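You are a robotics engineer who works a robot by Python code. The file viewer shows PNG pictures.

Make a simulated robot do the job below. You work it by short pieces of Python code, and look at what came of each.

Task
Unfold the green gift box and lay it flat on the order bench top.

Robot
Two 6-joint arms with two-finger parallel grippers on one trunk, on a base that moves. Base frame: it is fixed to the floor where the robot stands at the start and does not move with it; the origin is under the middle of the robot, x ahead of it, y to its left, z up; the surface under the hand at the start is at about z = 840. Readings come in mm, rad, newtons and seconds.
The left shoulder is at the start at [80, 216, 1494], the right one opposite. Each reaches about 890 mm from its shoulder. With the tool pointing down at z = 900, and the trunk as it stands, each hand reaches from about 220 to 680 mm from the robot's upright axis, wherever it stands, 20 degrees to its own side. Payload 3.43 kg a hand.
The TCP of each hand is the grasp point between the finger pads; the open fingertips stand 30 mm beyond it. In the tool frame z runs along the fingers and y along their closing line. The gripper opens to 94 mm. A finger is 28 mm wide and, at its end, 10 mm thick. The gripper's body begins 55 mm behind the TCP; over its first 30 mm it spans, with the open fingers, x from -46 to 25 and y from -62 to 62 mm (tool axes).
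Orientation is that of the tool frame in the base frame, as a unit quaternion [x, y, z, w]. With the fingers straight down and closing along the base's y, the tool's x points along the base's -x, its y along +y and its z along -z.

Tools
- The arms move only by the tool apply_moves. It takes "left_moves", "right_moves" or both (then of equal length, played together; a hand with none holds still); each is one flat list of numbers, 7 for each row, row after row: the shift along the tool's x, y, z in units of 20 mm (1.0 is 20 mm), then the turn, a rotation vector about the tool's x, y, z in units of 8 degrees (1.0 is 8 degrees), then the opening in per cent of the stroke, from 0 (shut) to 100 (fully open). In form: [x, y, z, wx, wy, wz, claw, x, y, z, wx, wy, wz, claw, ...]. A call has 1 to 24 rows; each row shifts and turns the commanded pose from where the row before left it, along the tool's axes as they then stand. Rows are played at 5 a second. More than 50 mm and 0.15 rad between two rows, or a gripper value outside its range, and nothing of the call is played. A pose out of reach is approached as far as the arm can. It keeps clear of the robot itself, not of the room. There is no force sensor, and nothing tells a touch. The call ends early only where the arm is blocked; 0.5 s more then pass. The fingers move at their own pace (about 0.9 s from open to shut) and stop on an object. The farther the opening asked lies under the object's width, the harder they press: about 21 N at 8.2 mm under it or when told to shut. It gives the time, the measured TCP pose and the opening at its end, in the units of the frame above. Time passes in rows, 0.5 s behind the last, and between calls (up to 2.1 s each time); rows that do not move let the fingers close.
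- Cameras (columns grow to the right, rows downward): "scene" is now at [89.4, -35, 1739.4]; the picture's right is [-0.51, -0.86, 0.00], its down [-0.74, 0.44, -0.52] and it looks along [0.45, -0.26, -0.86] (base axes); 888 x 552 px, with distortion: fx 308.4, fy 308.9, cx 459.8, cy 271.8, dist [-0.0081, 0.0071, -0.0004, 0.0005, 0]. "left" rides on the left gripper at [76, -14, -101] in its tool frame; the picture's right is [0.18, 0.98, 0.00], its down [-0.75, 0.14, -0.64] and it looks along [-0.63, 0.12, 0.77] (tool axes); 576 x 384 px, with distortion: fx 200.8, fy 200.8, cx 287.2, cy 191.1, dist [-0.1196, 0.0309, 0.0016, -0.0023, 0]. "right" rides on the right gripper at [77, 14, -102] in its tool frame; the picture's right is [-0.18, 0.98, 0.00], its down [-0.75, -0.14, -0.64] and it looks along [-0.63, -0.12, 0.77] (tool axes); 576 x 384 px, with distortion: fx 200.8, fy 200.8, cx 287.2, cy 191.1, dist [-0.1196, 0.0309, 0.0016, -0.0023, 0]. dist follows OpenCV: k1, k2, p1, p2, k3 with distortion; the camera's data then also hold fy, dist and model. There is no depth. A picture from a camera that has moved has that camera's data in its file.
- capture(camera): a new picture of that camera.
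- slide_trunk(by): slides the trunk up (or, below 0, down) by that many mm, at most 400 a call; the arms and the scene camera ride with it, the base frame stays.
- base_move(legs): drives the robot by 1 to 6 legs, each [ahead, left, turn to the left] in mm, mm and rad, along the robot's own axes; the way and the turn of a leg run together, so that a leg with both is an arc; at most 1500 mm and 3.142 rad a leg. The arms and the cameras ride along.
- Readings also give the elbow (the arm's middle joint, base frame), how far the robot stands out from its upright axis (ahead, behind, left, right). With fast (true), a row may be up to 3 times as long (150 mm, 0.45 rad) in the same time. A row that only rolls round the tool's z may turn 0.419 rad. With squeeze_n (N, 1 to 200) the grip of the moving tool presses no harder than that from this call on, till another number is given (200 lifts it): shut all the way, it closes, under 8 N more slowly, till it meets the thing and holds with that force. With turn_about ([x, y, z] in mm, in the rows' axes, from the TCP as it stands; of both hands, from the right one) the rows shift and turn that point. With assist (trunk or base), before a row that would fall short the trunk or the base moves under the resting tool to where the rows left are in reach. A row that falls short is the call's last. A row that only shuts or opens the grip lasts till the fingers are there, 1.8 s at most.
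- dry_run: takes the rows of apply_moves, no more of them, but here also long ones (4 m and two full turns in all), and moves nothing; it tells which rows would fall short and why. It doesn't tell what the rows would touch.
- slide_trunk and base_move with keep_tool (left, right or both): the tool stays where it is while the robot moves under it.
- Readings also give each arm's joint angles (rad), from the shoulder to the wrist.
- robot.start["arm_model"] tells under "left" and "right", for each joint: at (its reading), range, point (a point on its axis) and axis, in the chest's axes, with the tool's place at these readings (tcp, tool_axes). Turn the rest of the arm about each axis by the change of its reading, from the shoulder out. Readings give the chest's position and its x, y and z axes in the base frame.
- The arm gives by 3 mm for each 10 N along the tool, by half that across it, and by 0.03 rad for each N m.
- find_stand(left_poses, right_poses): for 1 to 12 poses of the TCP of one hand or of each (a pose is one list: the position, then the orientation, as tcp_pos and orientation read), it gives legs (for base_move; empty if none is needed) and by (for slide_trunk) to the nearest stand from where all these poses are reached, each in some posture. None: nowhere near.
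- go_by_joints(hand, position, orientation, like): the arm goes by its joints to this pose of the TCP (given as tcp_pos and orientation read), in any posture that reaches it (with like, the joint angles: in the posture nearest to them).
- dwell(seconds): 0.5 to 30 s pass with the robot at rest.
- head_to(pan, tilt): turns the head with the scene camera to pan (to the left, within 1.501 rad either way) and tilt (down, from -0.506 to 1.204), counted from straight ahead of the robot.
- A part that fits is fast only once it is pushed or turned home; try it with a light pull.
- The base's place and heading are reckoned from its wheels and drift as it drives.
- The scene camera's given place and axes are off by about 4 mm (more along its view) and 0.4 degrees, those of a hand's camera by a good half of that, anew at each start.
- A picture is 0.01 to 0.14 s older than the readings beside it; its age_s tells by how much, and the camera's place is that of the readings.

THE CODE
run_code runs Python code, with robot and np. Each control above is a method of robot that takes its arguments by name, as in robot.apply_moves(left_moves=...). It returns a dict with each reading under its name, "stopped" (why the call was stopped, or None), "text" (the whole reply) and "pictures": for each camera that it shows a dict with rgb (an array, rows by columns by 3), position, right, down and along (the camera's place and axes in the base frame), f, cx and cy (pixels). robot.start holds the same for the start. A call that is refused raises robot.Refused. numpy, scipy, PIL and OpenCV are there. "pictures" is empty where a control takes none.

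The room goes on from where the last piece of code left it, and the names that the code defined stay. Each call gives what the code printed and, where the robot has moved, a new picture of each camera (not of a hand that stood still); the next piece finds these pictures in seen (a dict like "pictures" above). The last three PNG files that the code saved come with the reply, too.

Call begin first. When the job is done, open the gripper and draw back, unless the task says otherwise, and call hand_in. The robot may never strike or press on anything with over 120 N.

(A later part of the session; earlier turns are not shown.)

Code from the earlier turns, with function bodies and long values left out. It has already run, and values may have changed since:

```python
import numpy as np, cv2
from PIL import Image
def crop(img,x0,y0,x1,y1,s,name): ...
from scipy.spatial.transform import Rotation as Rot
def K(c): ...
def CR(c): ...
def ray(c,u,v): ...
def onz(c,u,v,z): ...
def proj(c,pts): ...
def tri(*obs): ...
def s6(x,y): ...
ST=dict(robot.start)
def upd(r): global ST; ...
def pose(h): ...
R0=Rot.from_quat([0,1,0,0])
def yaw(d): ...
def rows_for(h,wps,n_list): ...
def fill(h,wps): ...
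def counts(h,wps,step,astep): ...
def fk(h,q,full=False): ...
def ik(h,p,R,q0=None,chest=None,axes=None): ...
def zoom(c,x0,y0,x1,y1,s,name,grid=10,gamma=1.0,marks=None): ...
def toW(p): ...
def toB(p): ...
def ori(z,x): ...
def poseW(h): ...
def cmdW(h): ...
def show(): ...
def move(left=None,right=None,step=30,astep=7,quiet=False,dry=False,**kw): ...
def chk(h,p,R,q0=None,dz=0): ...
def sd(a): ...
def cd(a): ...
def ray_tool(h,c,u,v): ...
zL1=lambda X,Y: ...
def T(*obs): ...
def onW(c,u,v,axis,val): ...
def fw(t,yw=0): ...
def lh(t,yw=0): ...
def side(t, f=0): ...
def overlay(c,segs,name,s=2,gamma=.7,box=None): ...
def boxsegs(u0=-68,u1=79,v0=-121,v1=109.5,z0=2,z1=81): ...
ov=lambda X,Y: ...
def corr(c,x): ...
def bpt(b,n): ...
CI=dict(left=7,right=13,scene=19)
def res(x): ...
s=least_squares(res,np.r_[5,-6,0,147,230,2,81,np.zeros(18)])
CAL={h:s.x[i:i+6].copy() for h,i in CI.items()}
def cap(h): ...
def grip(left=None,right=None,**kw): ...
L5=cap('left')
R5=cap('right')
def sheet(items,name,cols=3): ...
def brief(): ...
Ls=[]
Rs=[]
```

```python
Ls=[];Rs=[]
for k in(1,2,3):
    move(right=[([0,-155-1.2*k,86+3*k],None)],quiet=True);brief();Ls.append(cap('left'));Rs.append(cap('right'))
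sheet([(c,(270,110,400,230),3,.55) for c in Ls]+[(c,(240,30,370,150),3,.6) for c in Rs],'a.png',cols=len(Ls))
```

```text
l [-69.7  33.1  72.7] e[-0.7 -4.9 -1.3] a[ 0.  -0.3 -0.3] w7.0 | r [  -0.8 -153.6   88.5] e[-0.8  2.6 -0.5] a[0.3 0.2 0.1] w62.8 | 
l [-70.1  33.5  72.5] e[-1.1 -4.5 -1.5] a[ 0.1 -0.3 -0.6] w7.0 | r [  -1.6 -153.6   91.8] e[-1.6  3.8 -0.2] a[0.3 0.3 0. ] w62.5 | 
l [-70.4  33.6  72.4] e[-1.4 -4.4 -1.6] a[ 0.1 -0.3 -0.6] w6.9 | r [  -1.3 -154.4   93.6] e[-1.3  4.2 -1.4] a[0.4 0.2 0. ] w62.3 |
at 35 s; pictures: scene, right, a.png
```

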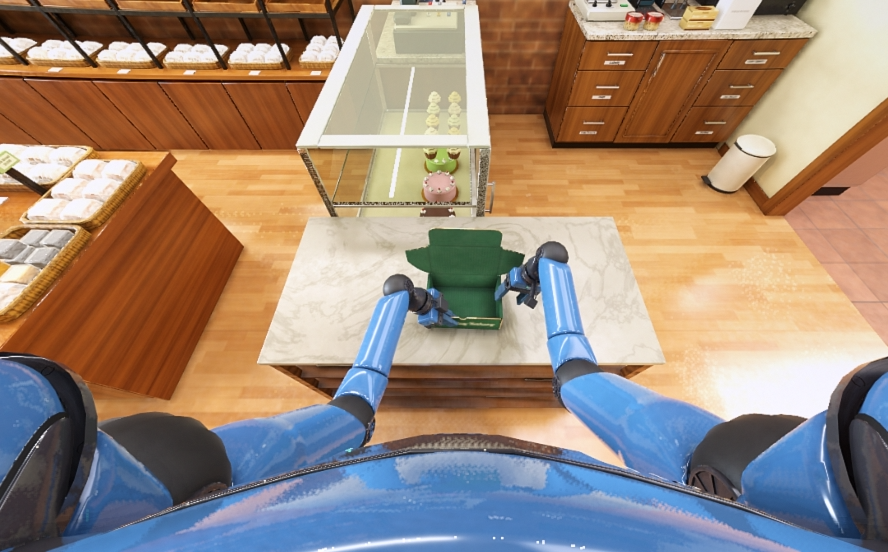

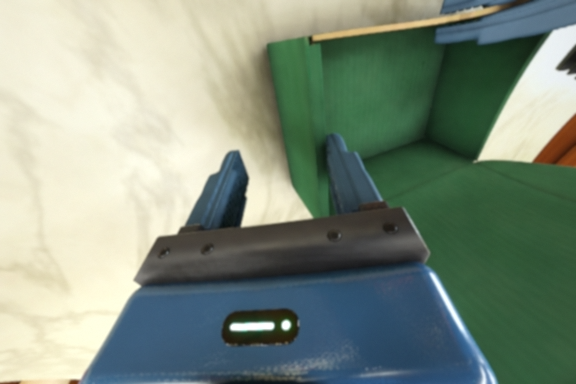

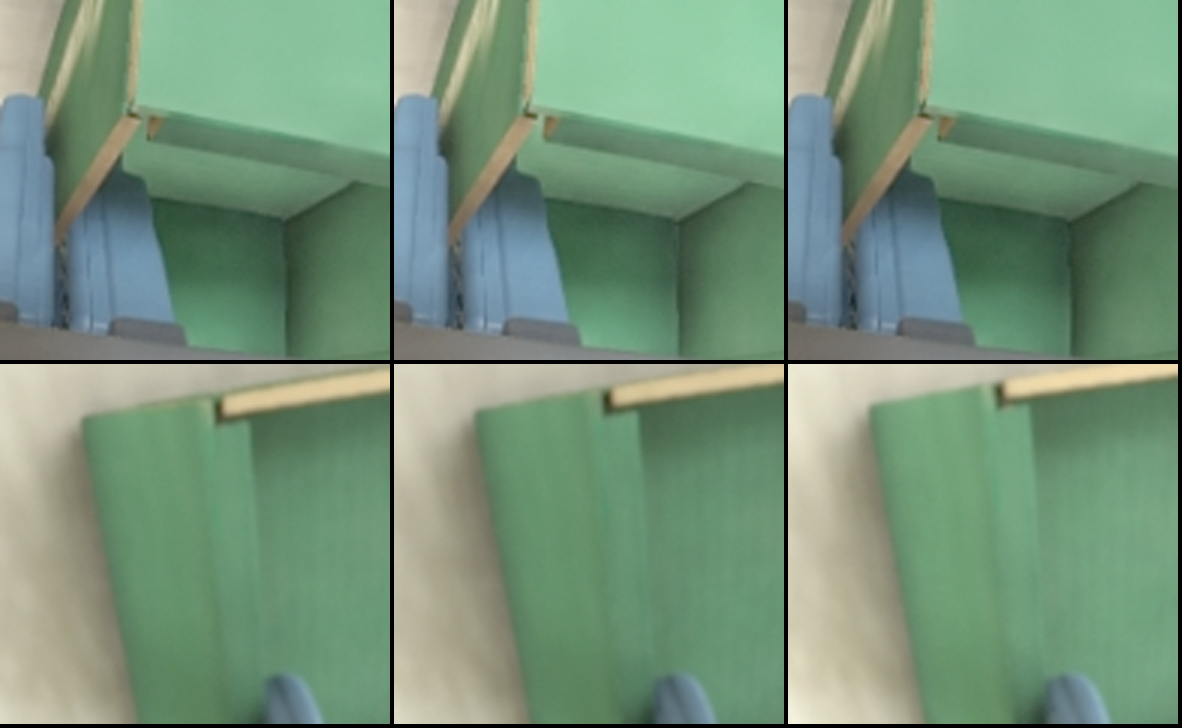

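```python
move(right=[([0,-150,88],None),([0,-135,85],None)],step=6,quiet=True);brief()
grip(left=45,quiet=True)
move(left=[([-69,70,135],None)],right=[([0,-155,145],None)],quiet=True)
move(right=[([-30,-330,170],side(0),100)],quiet=True)
q=chk('left',[0,-50,130],lh(10));chk('left',[0,-60,62],lh(10),q)
move(left=[([0,20,150],lh(10),75),([0,-55,120],lh(10),75),([0,-60,70],lh(10),75)])
L6=cap('left')
z6=zoom(L6,200,20,480,225,4,'a.png',gamma=.5)
```

```text
l [-69.4  38.4  73.8] e[-0.4  0.4 -0.2] a[ 0.4 -0.1  0.2] w6.8 | r [   0.3 -134.6   84.9] e[ 0.3  0.4 -0.1] a[-0.1  0.1  0. ] w59.9 | 
left [  0 -50 130] q [-0.46, 0.49, 0.0, 1.13, 0.16, -1.54, -1.12] e 0.0
left [  0 -60  62] q [-0.47, 0.56, 0.0, 0.79, 0.16, -1.28, -1.14] e 0.0
left [  0.9 -59.9  69.1] err [ 0.9  0.1 -0.9] aerr [ 0.2  0.  -0.1] w 69.9 z [-0.0, -0.17, -0.99] q [-0.48, 0.55, 0.0, 0.83, 0.16, -1.31, -1.13]
right [ -30.9 -330.   170.2] err [-0.9 -0.   0.2] aerr [ 0.   0.  -0.1] w 93.9 z [0.0, 0.0, -1.0] q [0.26, 0.28, 0.0, 1.58, 0.0, -1.87, -0.25]
t 41.8
at 42 s; pictures: scene, right, left, a.png
```

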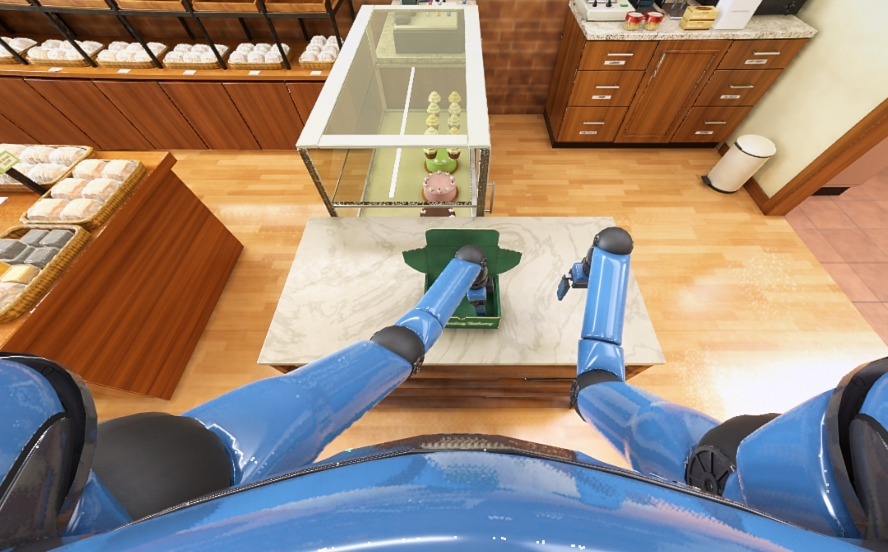

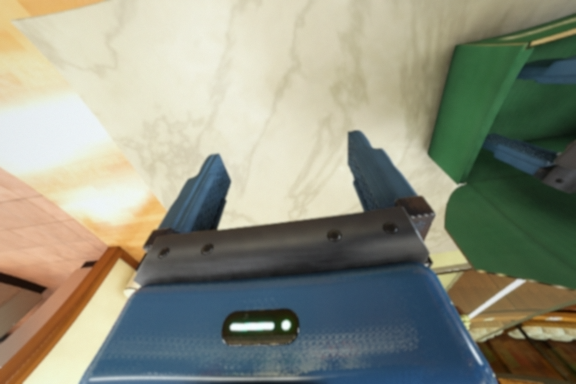

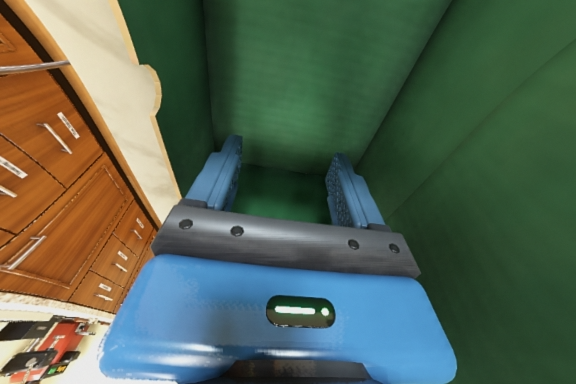

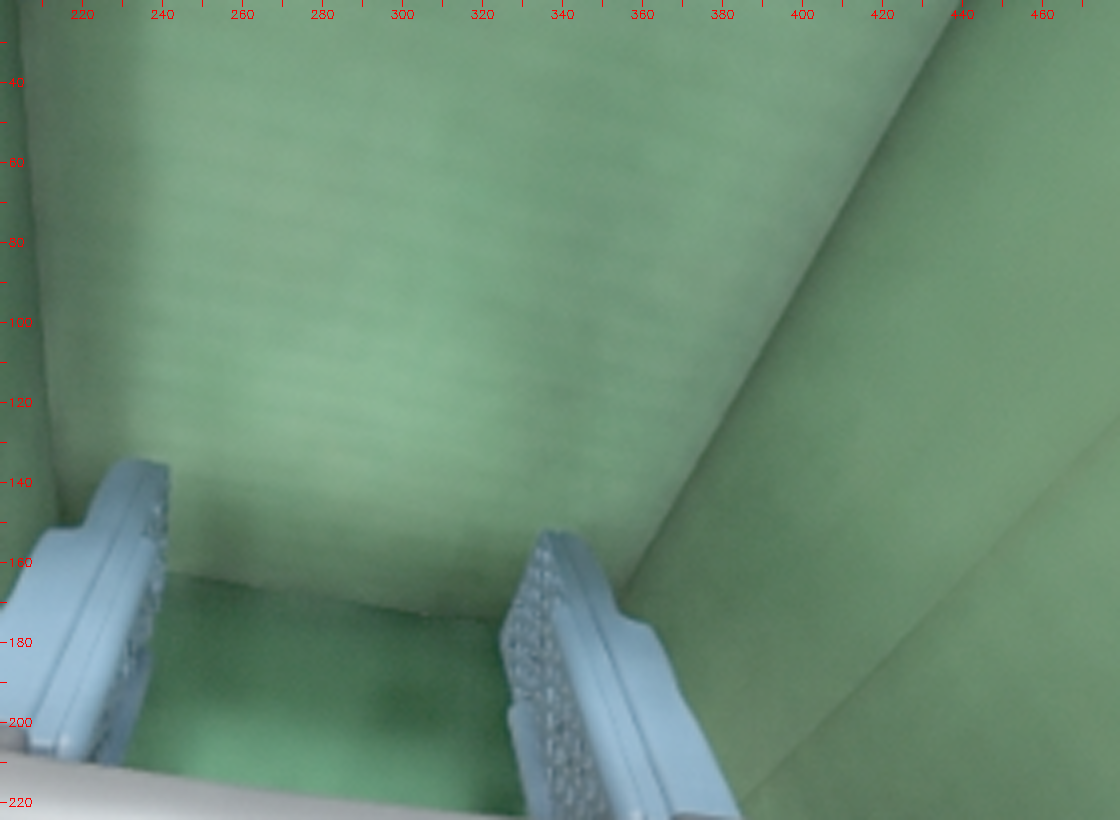

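```python
def capavg(h,n=4):
    cs=[cap(h) for _ in range(n)];c=dict(cs[0]);c['avg']=np.mean([x['rgb'].astype(float) for x in cs],0);c['rgb']=c['avg'].round().astype(np.uint8);return c
def enh(c,box,s,name,lo=1,hi=90):
    x0,y0,x1,y1=box;a=c.get('avg',c['rgb'].astype(float))[y0:y1,x0:x1]
    l,h=np.percentile(a[...,1],[lo,hi]);a=np.clip((a-l*.5)/(h-l*.5),0,1)**.6*255
    Image.fromarray(cv2.resize(a.astype(np.uint8),None,fx=s,fy=s,interpolation=cv2.INTER_CUBIC)).save(name)
    return lambda X,Y:(x0+(X+.5)/s-.5,y0+(Y+.5)/s-.5)
L6=capavg('left');e6=enh(L6,(235,145,340,200),11,'a.png')
move(left=[([0,-60,125],lh(0),100),([0,-150,125],lh(0),100),([0,-150,70],lh(0),100)])
L7=capavg('left');e7=enh(L7,(170,40,450,160),4.5,'b.png',hi=70)
```

```text
clock: 43.6
left_tcp_pos: [670.3, -110.1, 947.6]
left_orientation: [0.762, 0.648, 0.001, 0.0]
left_width: 93.8
left_joint angles: [-0.663, 0.974, 0.0, 0.161, -0.002, -1.134, -0.911]
left_elbow: [486.7, 88.7, 1321.9]
left hand out of reach, approached as far as the arm can: row 6 (row 6: the arm is stretched; short by 15.0 mm and 0.0 rad)
right_tcp_pos: [611.1, -284.4, 1008.2]
right_orientation: [0.082, 0.997, 0.0, 0.0]
right_width: 93.9
right_joint angles: [0.258, 0.283, 0.0, 1.583, 0.0, -1.866, -0.253]
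right_elbow: [324.3, -157.9, 1154.7]
left joints allow a turn about the tool's z of: [2.094, -3.84]
trunk travel left (down, up): [-825.0, 15.0]
robot x, y, heading: [153.5, 119.8, -0.16]
stands out: [610.0, 360.0, 359.0, 392.0]
chest position: [153.6, 122.5, 1492.9]
chest axes: [[0.9875, -0.1575, -0.0003], [0.1575, 0.9875, -0.0002], [0.0003, 0.0001, 1.0]]
head pan, tilt: [0.0, 1.0]
Traceback (most recent call last):
  File "code22", line 10, in <module>
    move(left=[([0,-60,125],lh(0),100),([0,-150,125],lh(0),100),([0,-150,70],lh(0),100)])
    ~~~~^^^^^^^^^^^^^^^^^^^^^^^^^^^^^^^^^^^^^^^^^^^^^^^^^^^^^^^^^^^^^^^^^^^^^^^^^^^^^^^^^
  File "code8", line 32, in move
    raise RuntimeError('move cut short')
RuntimeError: move cut short
at 44 s; pictures: scene, left, a.png
```

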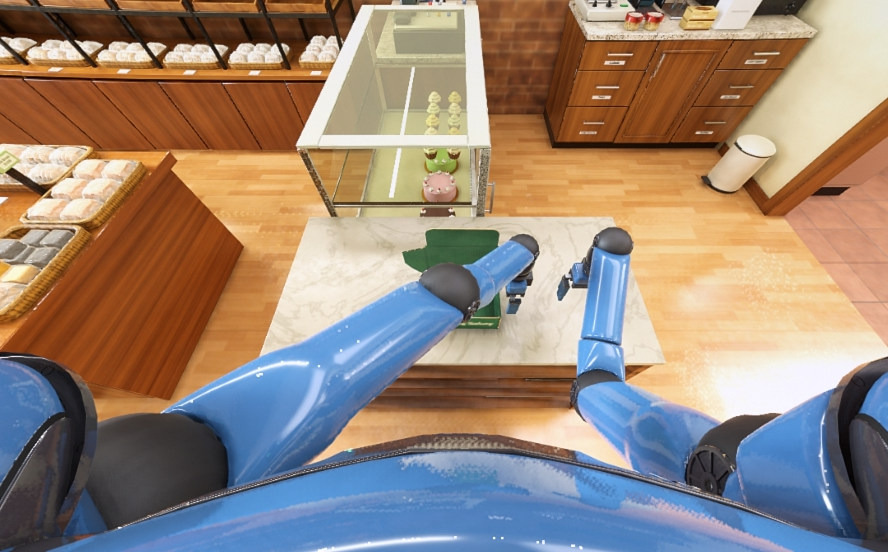

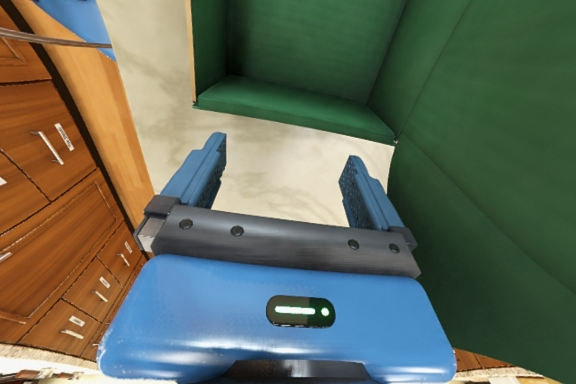

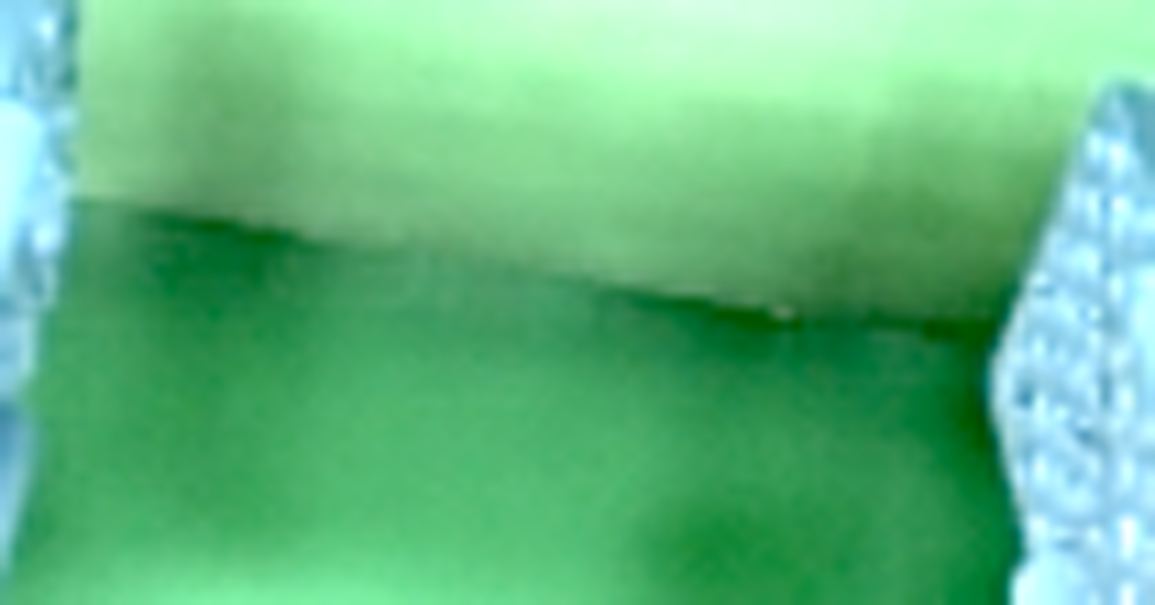

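```python
L7=capavg('left');e7=enh(L7,(185,55,405,150),5.5,'a.png',hi=60)
print(onW(L6,*e6(785,315),2,4),onW(L6,*e6(240,222),2,4))
for p in[(195,107),(395,145)]: print(onW(L7,*p,2,79))
print(onW(L7,227,74,2,4),onW(L7,365,103,2,4))
```

```text
[  29.3 -109.1    4. ] [ -24.4 -107.8    4. ]
[ -68.5 -117.3   79. ]
[  80.7 -118.3   79. ]
[ -64.9 -107.6    4. ] [  76.4 -108.6    4. ]
at 44 s; pictures: a.png
```

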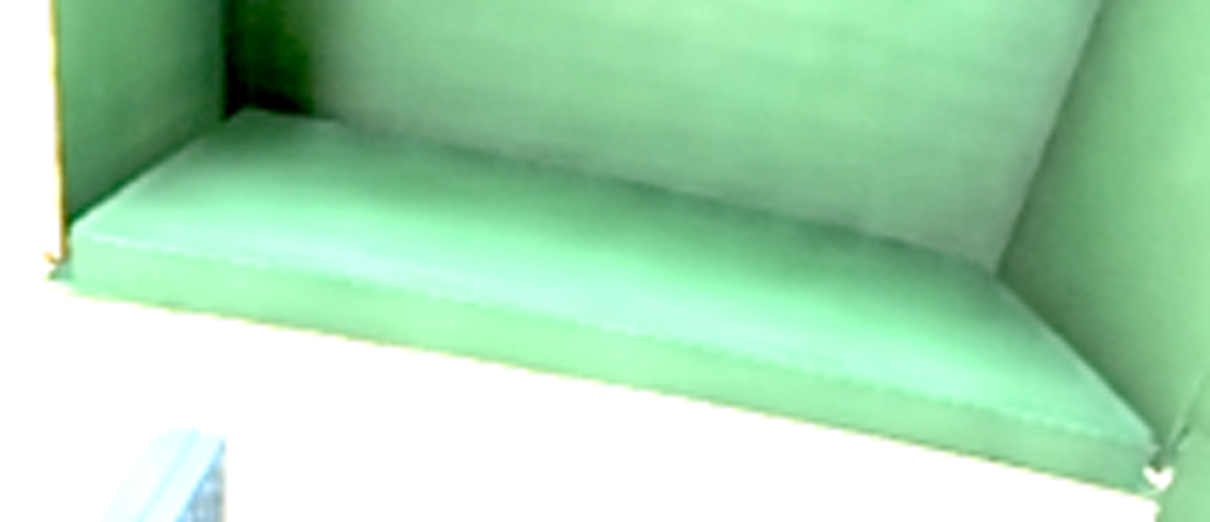

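```python
move(left=[([0,-140,140],None),([-40,20,160],lh(20),50),([-69,65,135],lh(35),50)],right=[(None,None,0),(None,None,0),(None,None,0)],quiet=True);brief()
R8=cap('right')
move(left=[([-69,38,74],None,45)],right=[([0,-200,160],side(0),35)],step=20,quiet=True)
move(left=[(None,None,0)],right=[([0,-113.5,135],side(-5),35)],quiet=True);brief()
R9=cap('right');L9=cap('left')
overlay(R9,boxsegs(-70,80,-118,109.4,1,79.3),'a.png',s=3,box=(220,0,576,230))
zoom(R8,220,110,360,230,6,'b.png')
```

```text
l [-69.   65.1 136.3] e[-0.   0.1  1.3] a[-0.3 -0.   0.1] w46.7 | r [ -30.9 -329.6  170.6] e[-0.9  0.4  0.6] a[-0.   0.1 -0.1] w0.1 | 
l [-68.1  37.2  75.2] e[ 0.9 -0.8  1.2] a[-0.2 -0.   0.1] w6.9 | r [  -1.3 -113.8  136. ] e[-1.3 -0.3  1. ] a[ 0.4  0.3 -0.1] w33.1 |
at 50 s; pictures: scene, right, left, a.png, b.png
```

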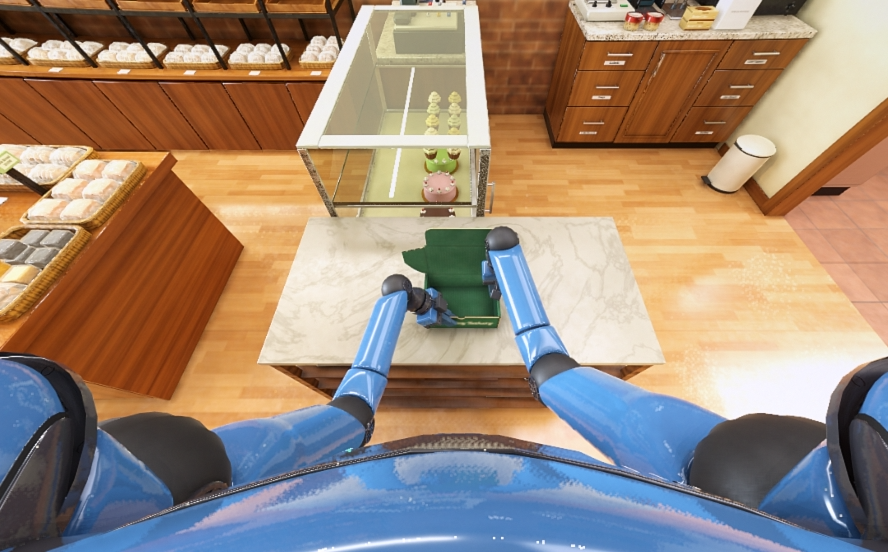

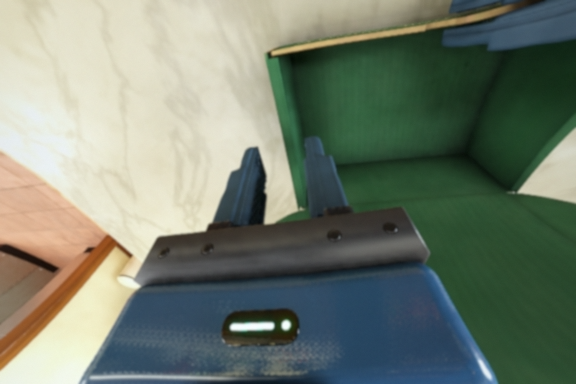

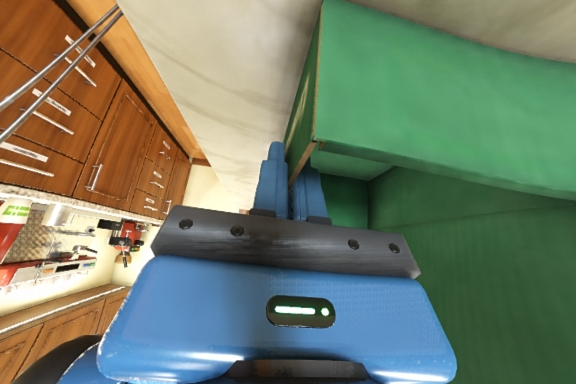

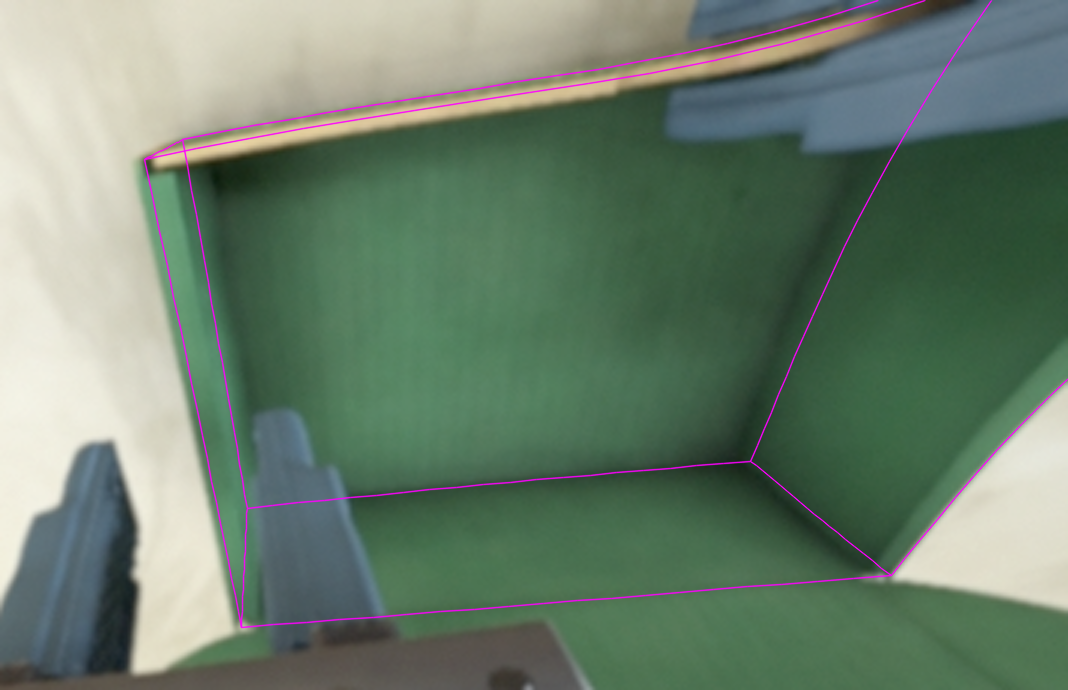

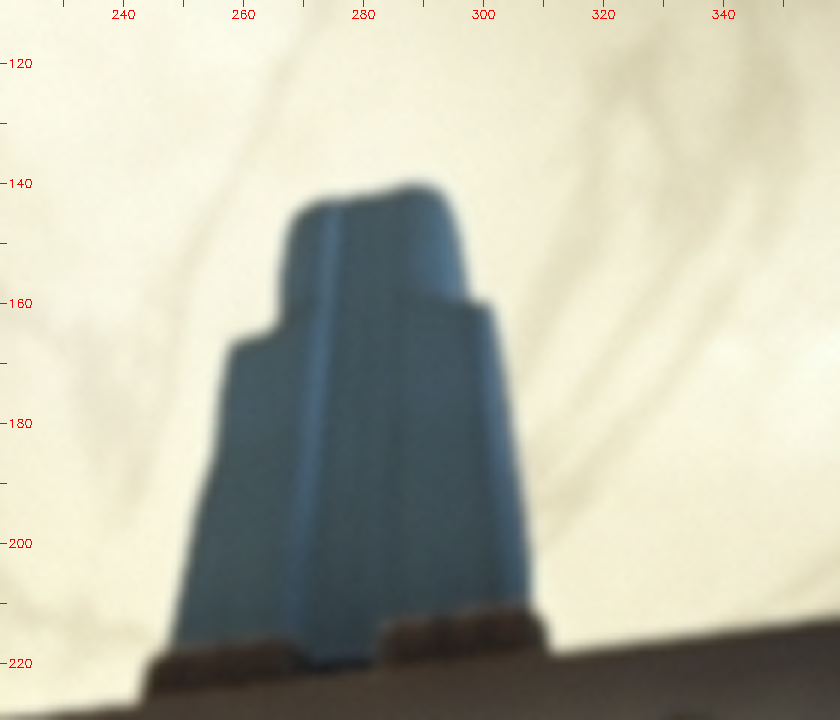

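```python
def tipcmd(tip,R): return np.array(tip,float)-30*R.as_matrix()[:,2]
move(right=[(tipcmd([0,-114,73],side(-5)),side(-5),25)],step=12,quiet=True);brief()
grip(right=0,quiet=True);brief()
Ra=cap('right');La=cap('left')
sheet([(La,(270,110,400,230),4,.55),(Ra,(220,20,380,230),4,.6)],'a.png',cols=2)
```

```text
l [-68.2  37.2  75.2] e[ 0.8 -0.8  1.2] a[-0.1  0.  -0.1] w6.9 | r [  -0.3 -112.4  104. ] e[-0.3 -1.   1.1] a[ 0.3 -0.  -0.2] w23.0 | 
l [-68.2  37.1  75.2] e[ 0.8 -0.9  1.2] a[-0.1  0.  -0.1] w6.9 | r [  -0.2 -112.3  103.7] e[-0.2 -0.9  0.8] a[ 0.4 -0.   0. ] w9.4 |
at 52 s; pictures: scene, right, a.png
```

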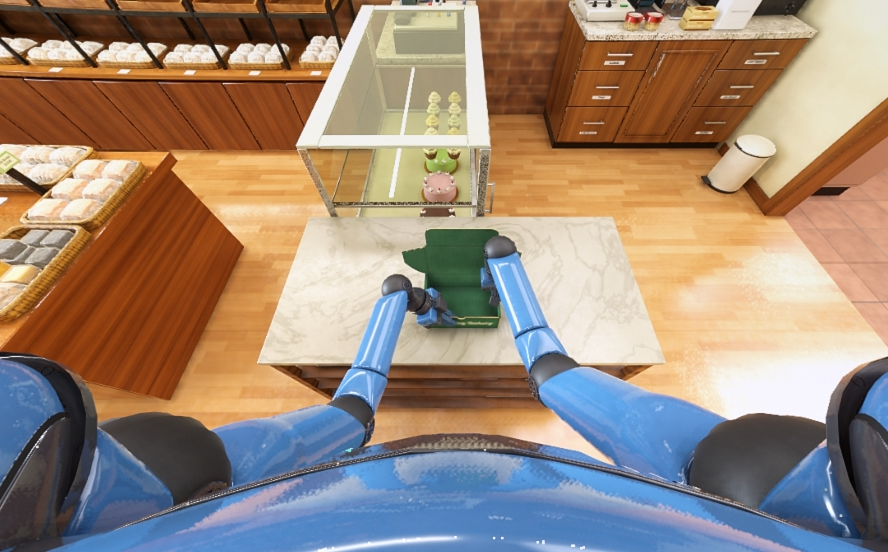

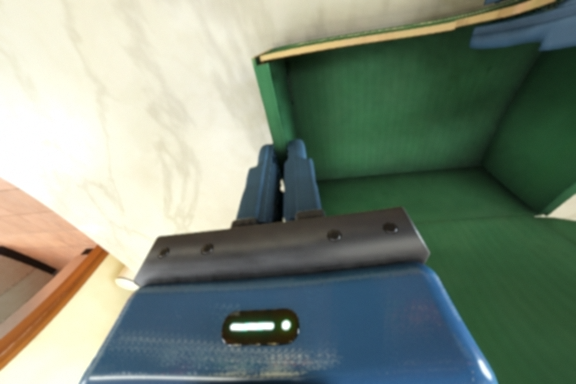

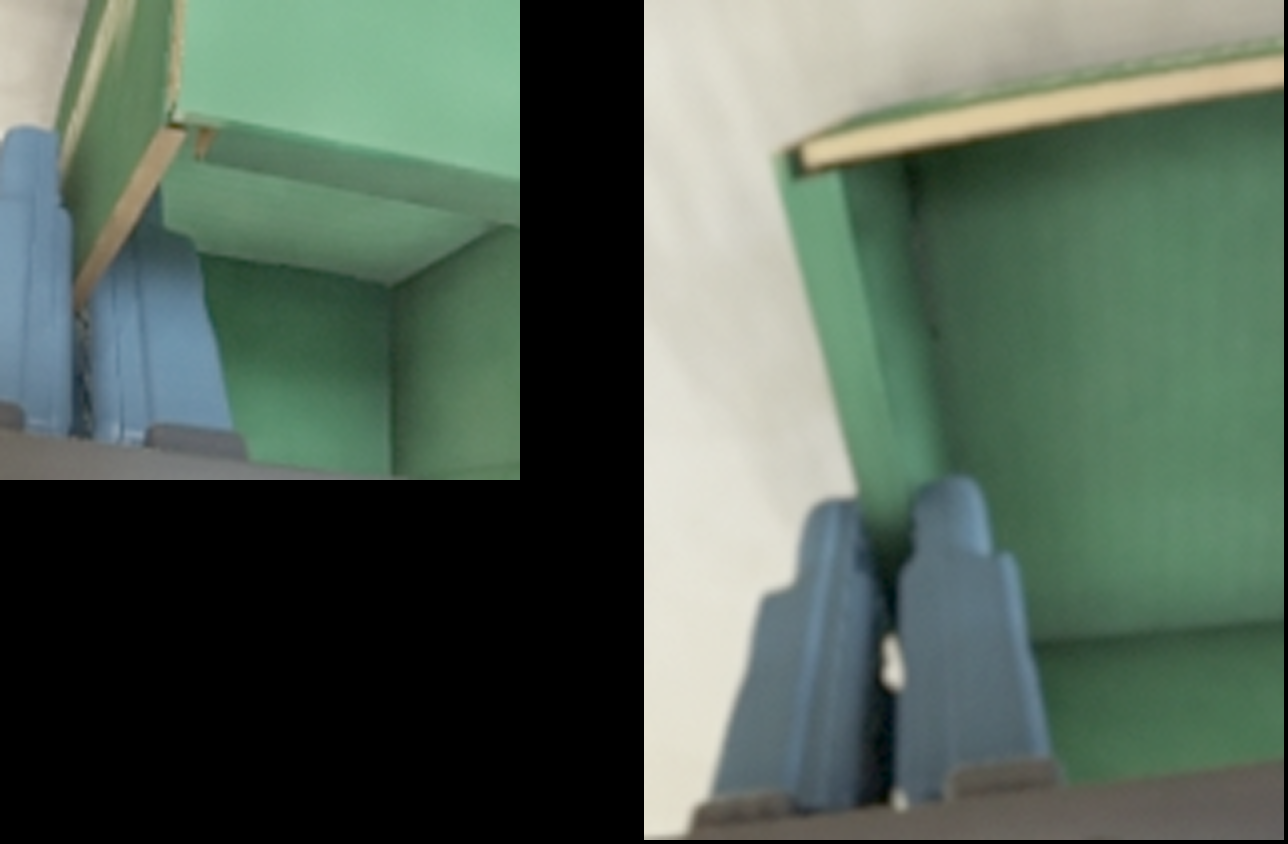

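```python
def rollpose(piv,R,w,sgn=1):
    M=R.as_matrix();return np.array(piv,float)+sgn*w/2*M[:,1]-30*M[:,2]
Ls=[];Rs=[]
for ph in(5,15,25):
    move(right=[(rollpose([0,-118.8,73],side(ph),ST['right_width']),side(ph))],astep=3,quiet=True);brief();Ls.append(cap('left'));Rs.append(cap('right'))
sheet([(c,(270,110,400,230),3,.55) for c in Ls]+[(c,(220,30,370,190),3,.6) for c in Rs],'a.png',cols=len(Ls))
```

```text
l [-68.   36.9  75.2] e[ 1.  -1.1  1.2] a[-0.1  0.  -0.1] w6.9 | r [  -0.5 -115.8  104.5] e[-0.5  0.9  1.2] a[-0.3  0.   0. ] w9.0 | 
l [-68.1  36.9  75.2] e[ 0.9 -1.1  1.2] a[-0.1  0.  -0.1] w6.9 | r [  -0.2 -121.7  104.2] e[-0.2  0.5  1.1] a[-0.1  0.2 -0.2] w9.8 | 
l [-68.1  36.9  75.2] e[ 0.9 -1.1  1.2] a[-0.1  0.  -0.1] w6.9 | r [  -0.2 -127.4  103.5] e[-0.2 -0.4  1.2] a[0.  0.1 0.2] w10.3 |
at 55 s; pictures: scene, right, a.png
```

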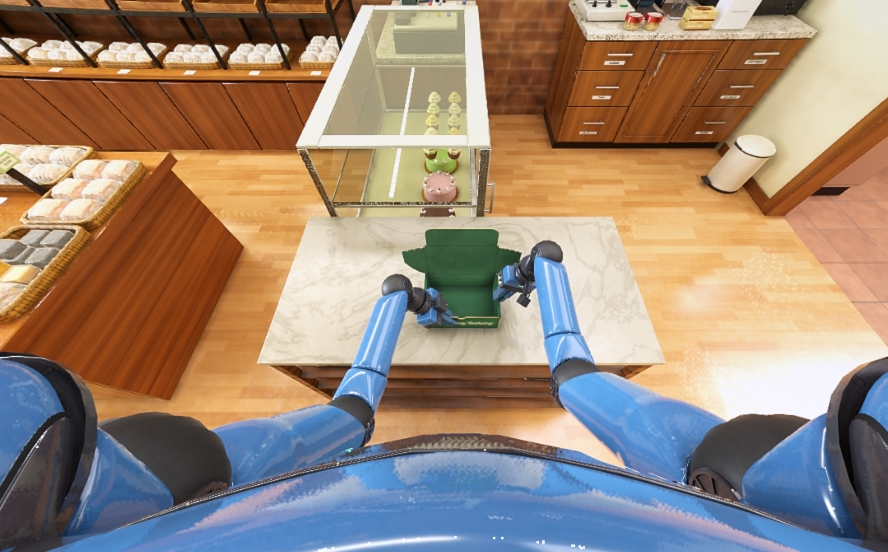

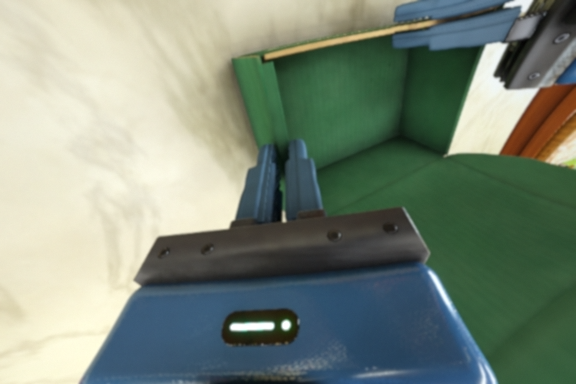

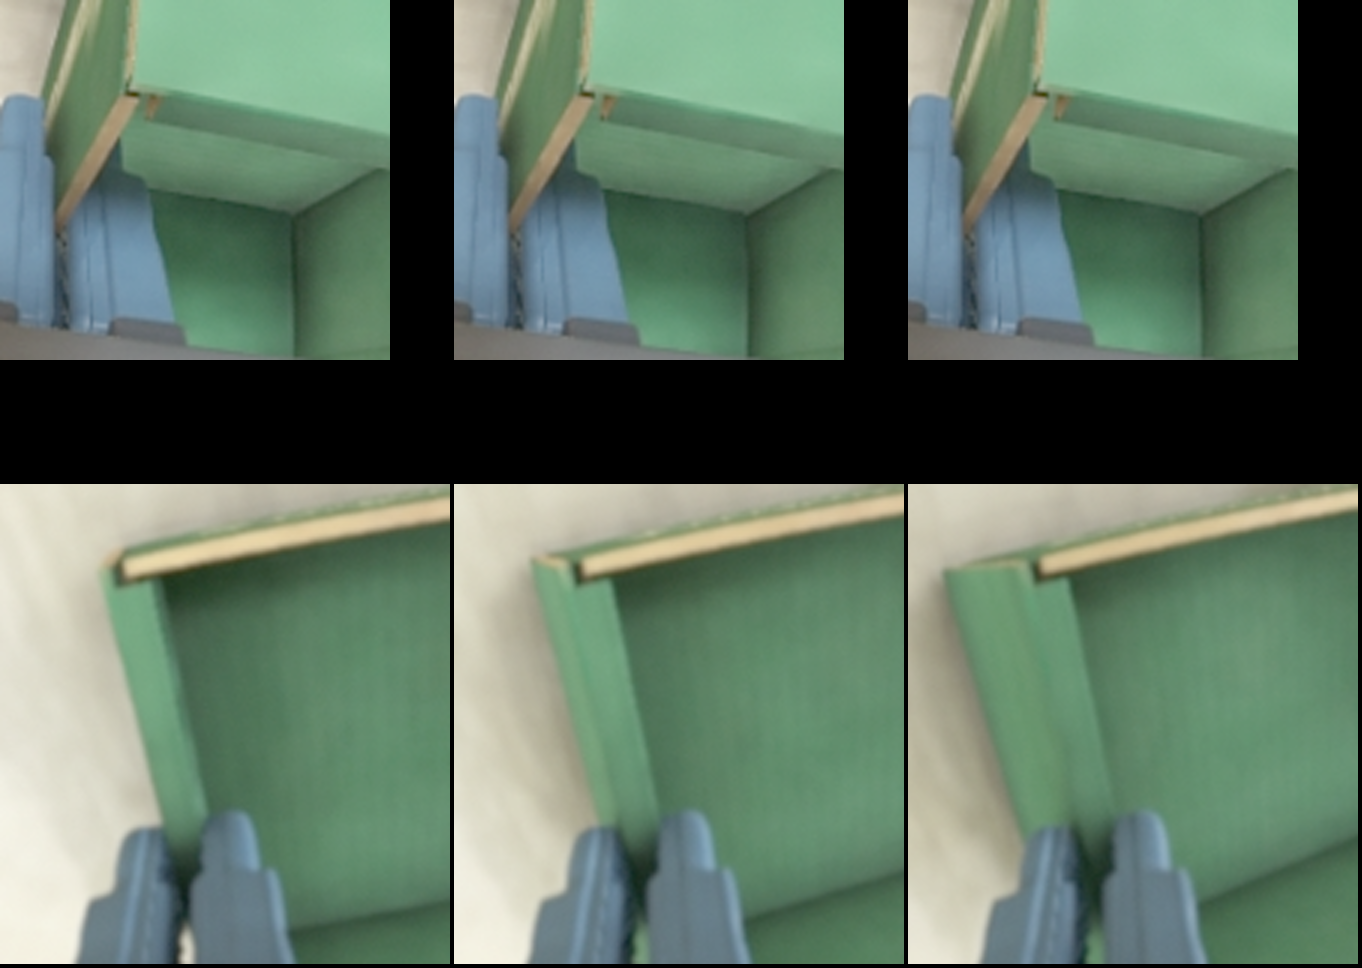

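```python
def rh(t,yw=0): return yaw(yw)*ori([0,sd(t),-cd(t)],[0,-1,0])   # camera on the right, pointing left by t
def pitch(f): return Rot.from_euler('y',-f,degrees=True)   # fingers swing away from the robot by f
grip(right=30,quiet=True)
move(right=[([0,-140,140],None,30),([-20,-150,150],side(10),90)],quiet=True)
Rh=pitch(8)*rh(10)
q=chk('right',[0,-70,130],Rh);chk('right',[10,-55,38],Rh,q)
move(right=[([-25,-130,150],Rh,90),([0,-68,130],Rh,90),([8,-58,55],Rh,90)])
Rb=cap('right')
overlay(Rb,boxsegs(-70,80,-118,109.4,1,79.3),'a.png',s=2)
```

```text
right [  0 -70 130] q [-0.25, 0.28, 0.0, 1.45, 0.14, -1.55, -1.32] e 0.0
right [ 10 -55  38] q [-0.27, 0.35, 0.0, 1.04, 0.14, -1.22, -1.34] e 0.0
left [-68.2  37.3  75.2] err [ 0.8 -0.7  1.2] aerr [-0.1  0.1  0.1] w 6.9 z [-0.0, -0.58, -0.82] q [-0.15, 0.15, 0.0, 1.35, 0.61, -1.42, -1.49]
right [  7.4 -58.4  56.3] err [-0.6 -0.4  1.3] aerr [ 0.2  0.1 -0.1] w 84.5 z [0.14, 0.18, -0.97] q [-0.26, 0.33, 0.0, 1.15, 0.14, -1.29, -1.34]
t 61.5
at 61 s; pictures: scene, right, a.png
```

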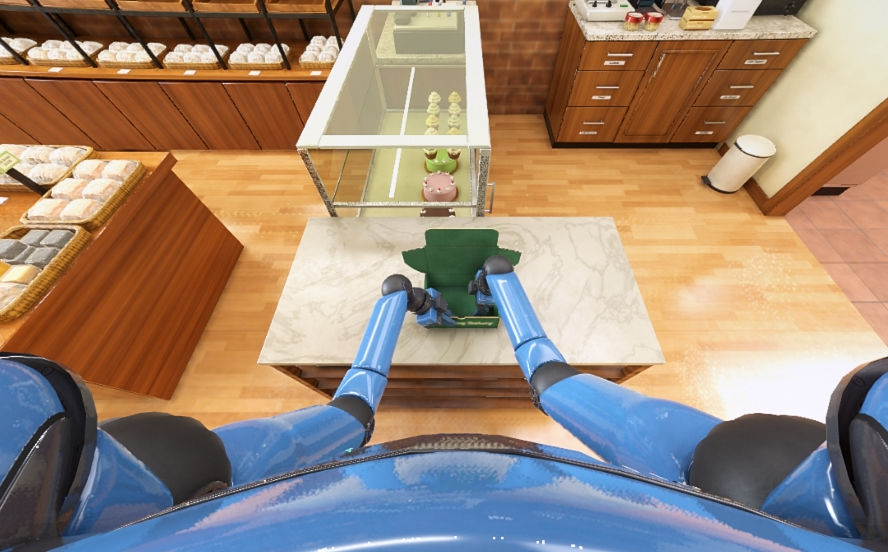

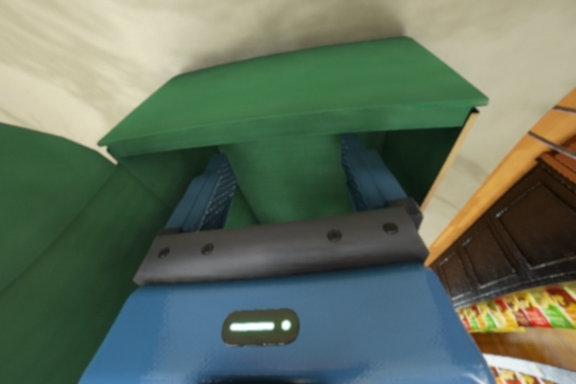

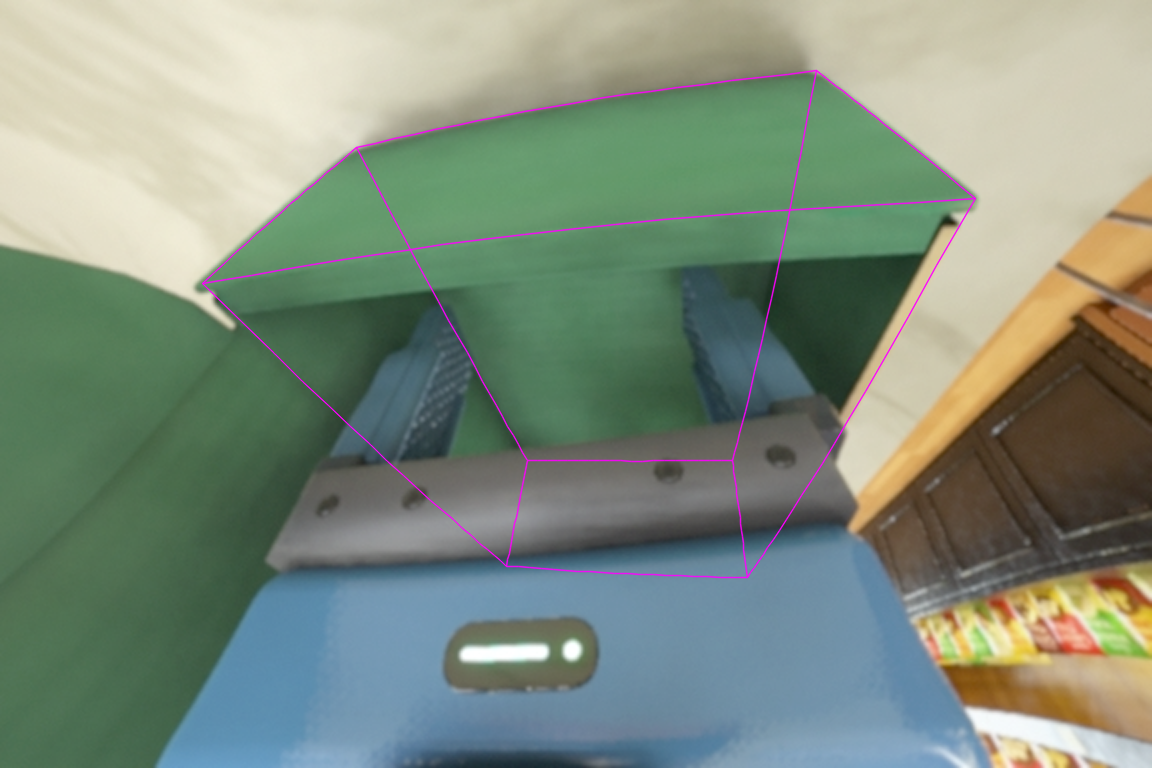

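```python
Rh=rh(10)
move(right=[([6,-58,42],Rh,90)],step=10,quiet=True);brief()
for z in(38,35,32,29):
    move(right=[([6,-58,z],None)],quiet=True);brief()
```

```text
l [-68.1  37.3  75.2] e[ 0.9 -0.7  1.2] a[-0.1  0.1  0.1] w6.9 | r [  6.4 -59.   44.1] e[ 0.4 -1.   2.1] a[ 0.2 -0.2 -0.2] w84.5 | 
l [-68.1  37.3  75.2] e[ 0.9 -0.7  1.2] a[-0.1  0.1  0.1] w6.9 | r [  5.5 -58.8  39.8] e[-0.5 -0.8  1.8] a[ 0.1 -0.1 -0.2] w84.5 | 
l [-68.2  37.3  75.2] e[ 0.8 -0.7  1.2] a[-0.1 -0.1  0.1] w6.9 | r [  6.  -59.6  37.4] e[ 0.  -1.6  2.4] a[ 0.1 -0.1 -0.2] w84.6 | 
l [-68.3  37.2  75.2] e[ 0.7 -0.8  1.2] a[-0.1 -0.1  0.1] w6.9 | r [  6.1 -59.6  37.2] e[ 0.1 -1.6  5.2] a[ 0.  -0.1 -0.2] w84.6 | 
l [-71.4  36.8  73.9] e[-2.4 -1.2 -0.1] a[-0.1 -0.3  0. ] w7.0 | r [  6.1 -59.5  37.1] e[ 0.1 -1.5  8.1] a[-0.2  0.  -0.3] w84.6 |
at 64 s; pictures: scene, right
```

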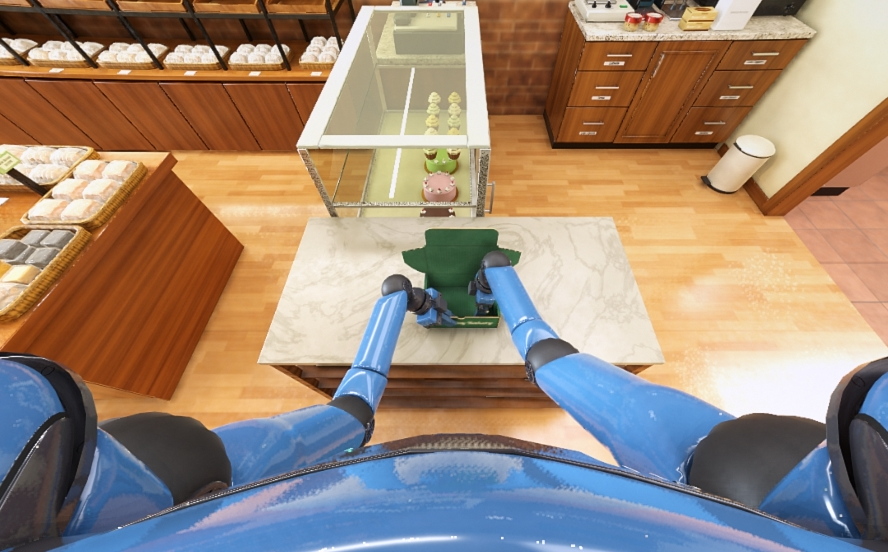

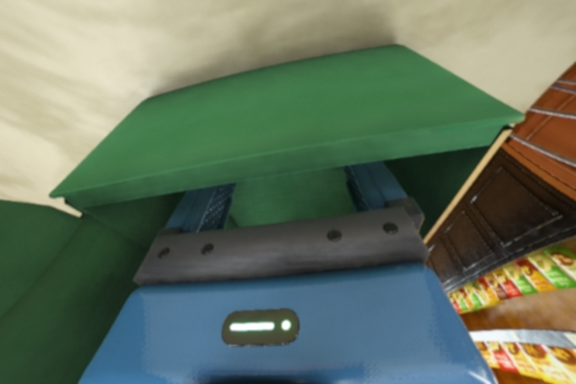

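```python
def about(p,R,c,rot): 
    c=np.array(c,float);return (c+rot.apply(np.array(p,float)-c),rot*R)
pl0,Rl0=np.array([-69,38,74.]),lh(35)
Ls=[];Rs=[]
for a in(3,6,9):
    move(left=[about(pl0,Rl0,[-68,0,4],pitch(a))],astep=1.5,quiet=True);brief();Ls.append(cap('left'));Rs.append(cap('right'))
sheet([(c,(270,110,400,230),3,.55) for c in Ls]+[(c,(420,80,550,200),3,.6) for c in Rs],'a.png',cols=len(Ls))
```

```text
l [-72.6  36.9  74.7] e[ 0.1 -1.1  0.8] a[ 0.   0.  -0.1] w7.0 | r [  6.1 -59.4  37.1] e[ 0.1 -1.4  8.1] a[-0.2 -0.  -0.1] w84.6 | 
l [-76.5  37.   75.5] e[-0.2 -1.   2. ] a[-0.   0.2  0.3] w7.0 | r [  5.4 -57.9  37.5] e[-0.6  0.1  8.5] a[-0.3  0.   0.1] w84.4 | 
l [-78.3  36.7  74.6] e[ 1.7 -1.3  1.6] a[0.2 0.1 0.6] w7.3 | r [  5.2 -57.4  37.5] e[-0.8  0.6  8.5] a[-0.2  0.1  0.2] w84.0 |
at 66 s; pictures: scene, left, a.png
```

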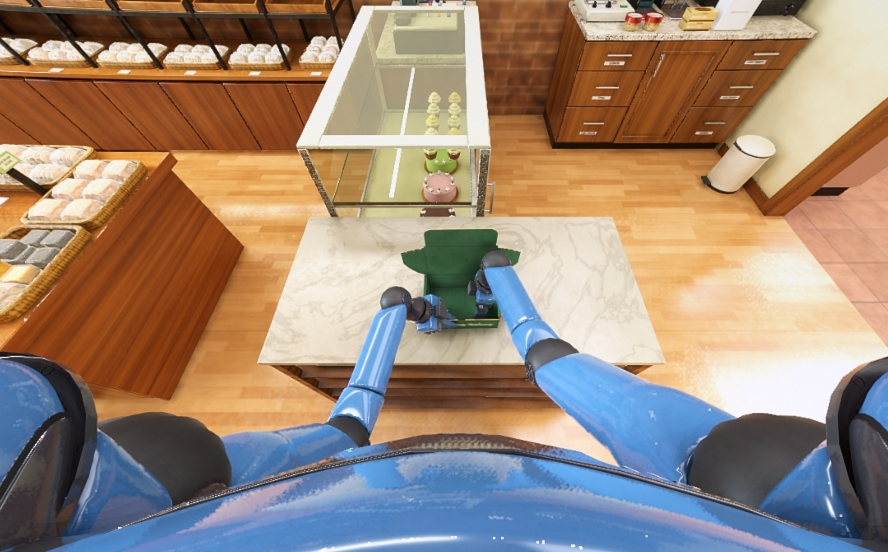

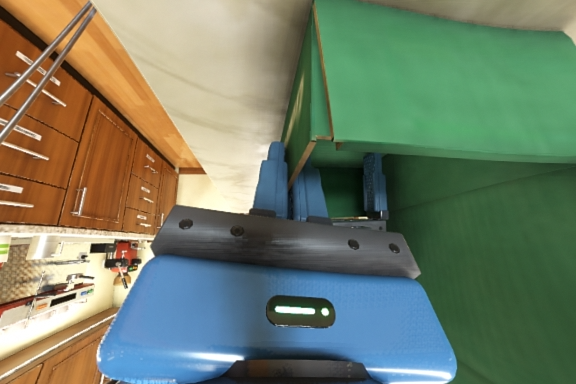

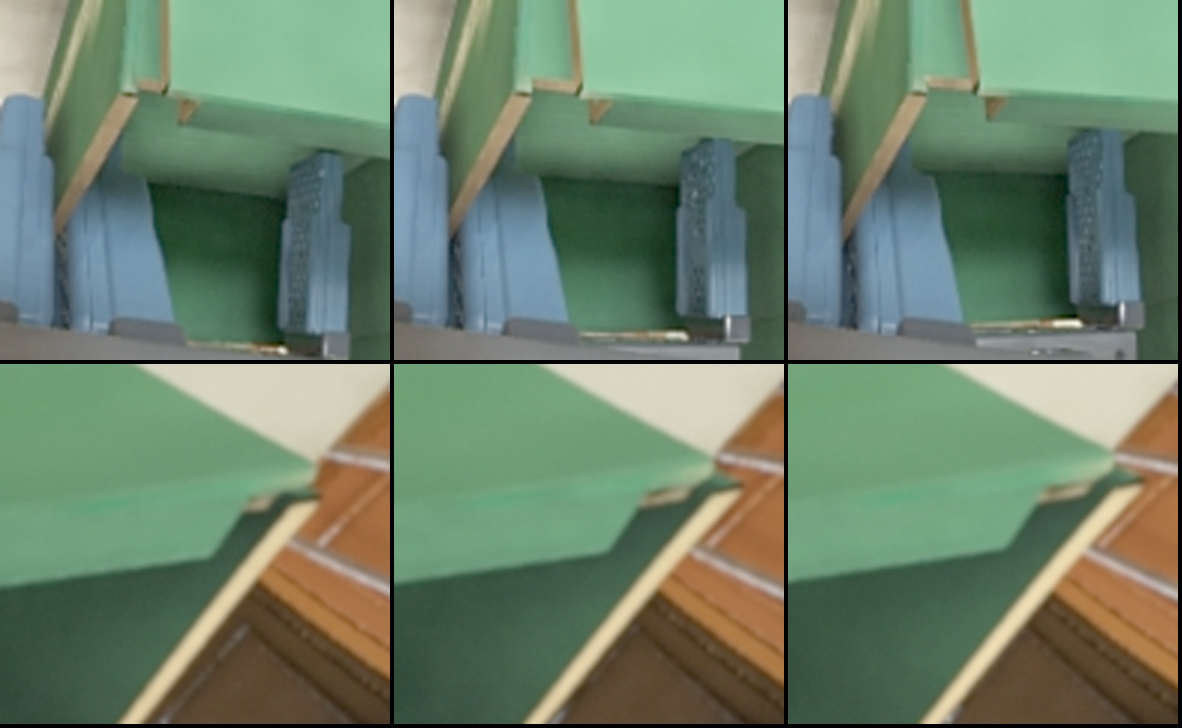

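```python
move(left=[about(pl0,Rl0,[-68,0,4],pitch(6))],astep=1.5,quiet=True)
move(right=[([6,-58,45],None),([0,-68,130],None)],step=15,quiet=True);brief()
Rg=lh(15,6)
q=chk('right',[-40,-130,150],R0);q=chk('right',[-40,-110,150],Rg,q);chk('right',[-35,-95,90],Rg,q)
move(right=[([-35,-170,160],side(0),75),([-35,-150,160],Rg,75),([-35,-110,135],Rg,75)])
Rc=cap('right');Lc=cap('left')
zc=zoom(Rc,150,60,420,230,4.5,'a.png',gamma=.55)
```

```text
l [-74.4  34.7  75. ] e[ 1.9 -3.3  1.5] a[-0.   0.1 -0.1] w7.0 | r [ -1.1 -67.  130.2] e[-1.1  1.   0.2] a[ 0.1  0.  -0.3] w84.5 | 
right [ -40 -130  150] q [-0.2, 0.24, 0.0, 1.58, 0.0, -1.82, 0.2] e 0.0
right [ -40 -110  150] q [-0.36, 0.28, 0.0, 1.5, -0.26, -1.84, 1.77] e 0.0
right [-35 -95  90] q [-0.38, 0.31, 0.0, 1.27, -0.25, -1.65, 1.84] e 0.0
left [-74.5  34.8  75. ] err [ 1.8 -3.2  1.5] aerr [ 0.2  0.  -0.1] w 7.0 z [0.08, -0.57, -0.82] q [-0.16, 0.09, 0.0, 1.42, 0.6, -1.35, -1.53]
right [ -36.9 -110.3  136.2] err [-1.9 -0.3  1.2] aerr [0.  0.2 0. ] w 70.7 z [0.02, -0.26, -0.97] q [-0.35, 0.28, 0.0, 1.45, -0.26, -1.8, 1.77]
t 75.9
at 76 s; pictures: scene, right, left, a.png
```

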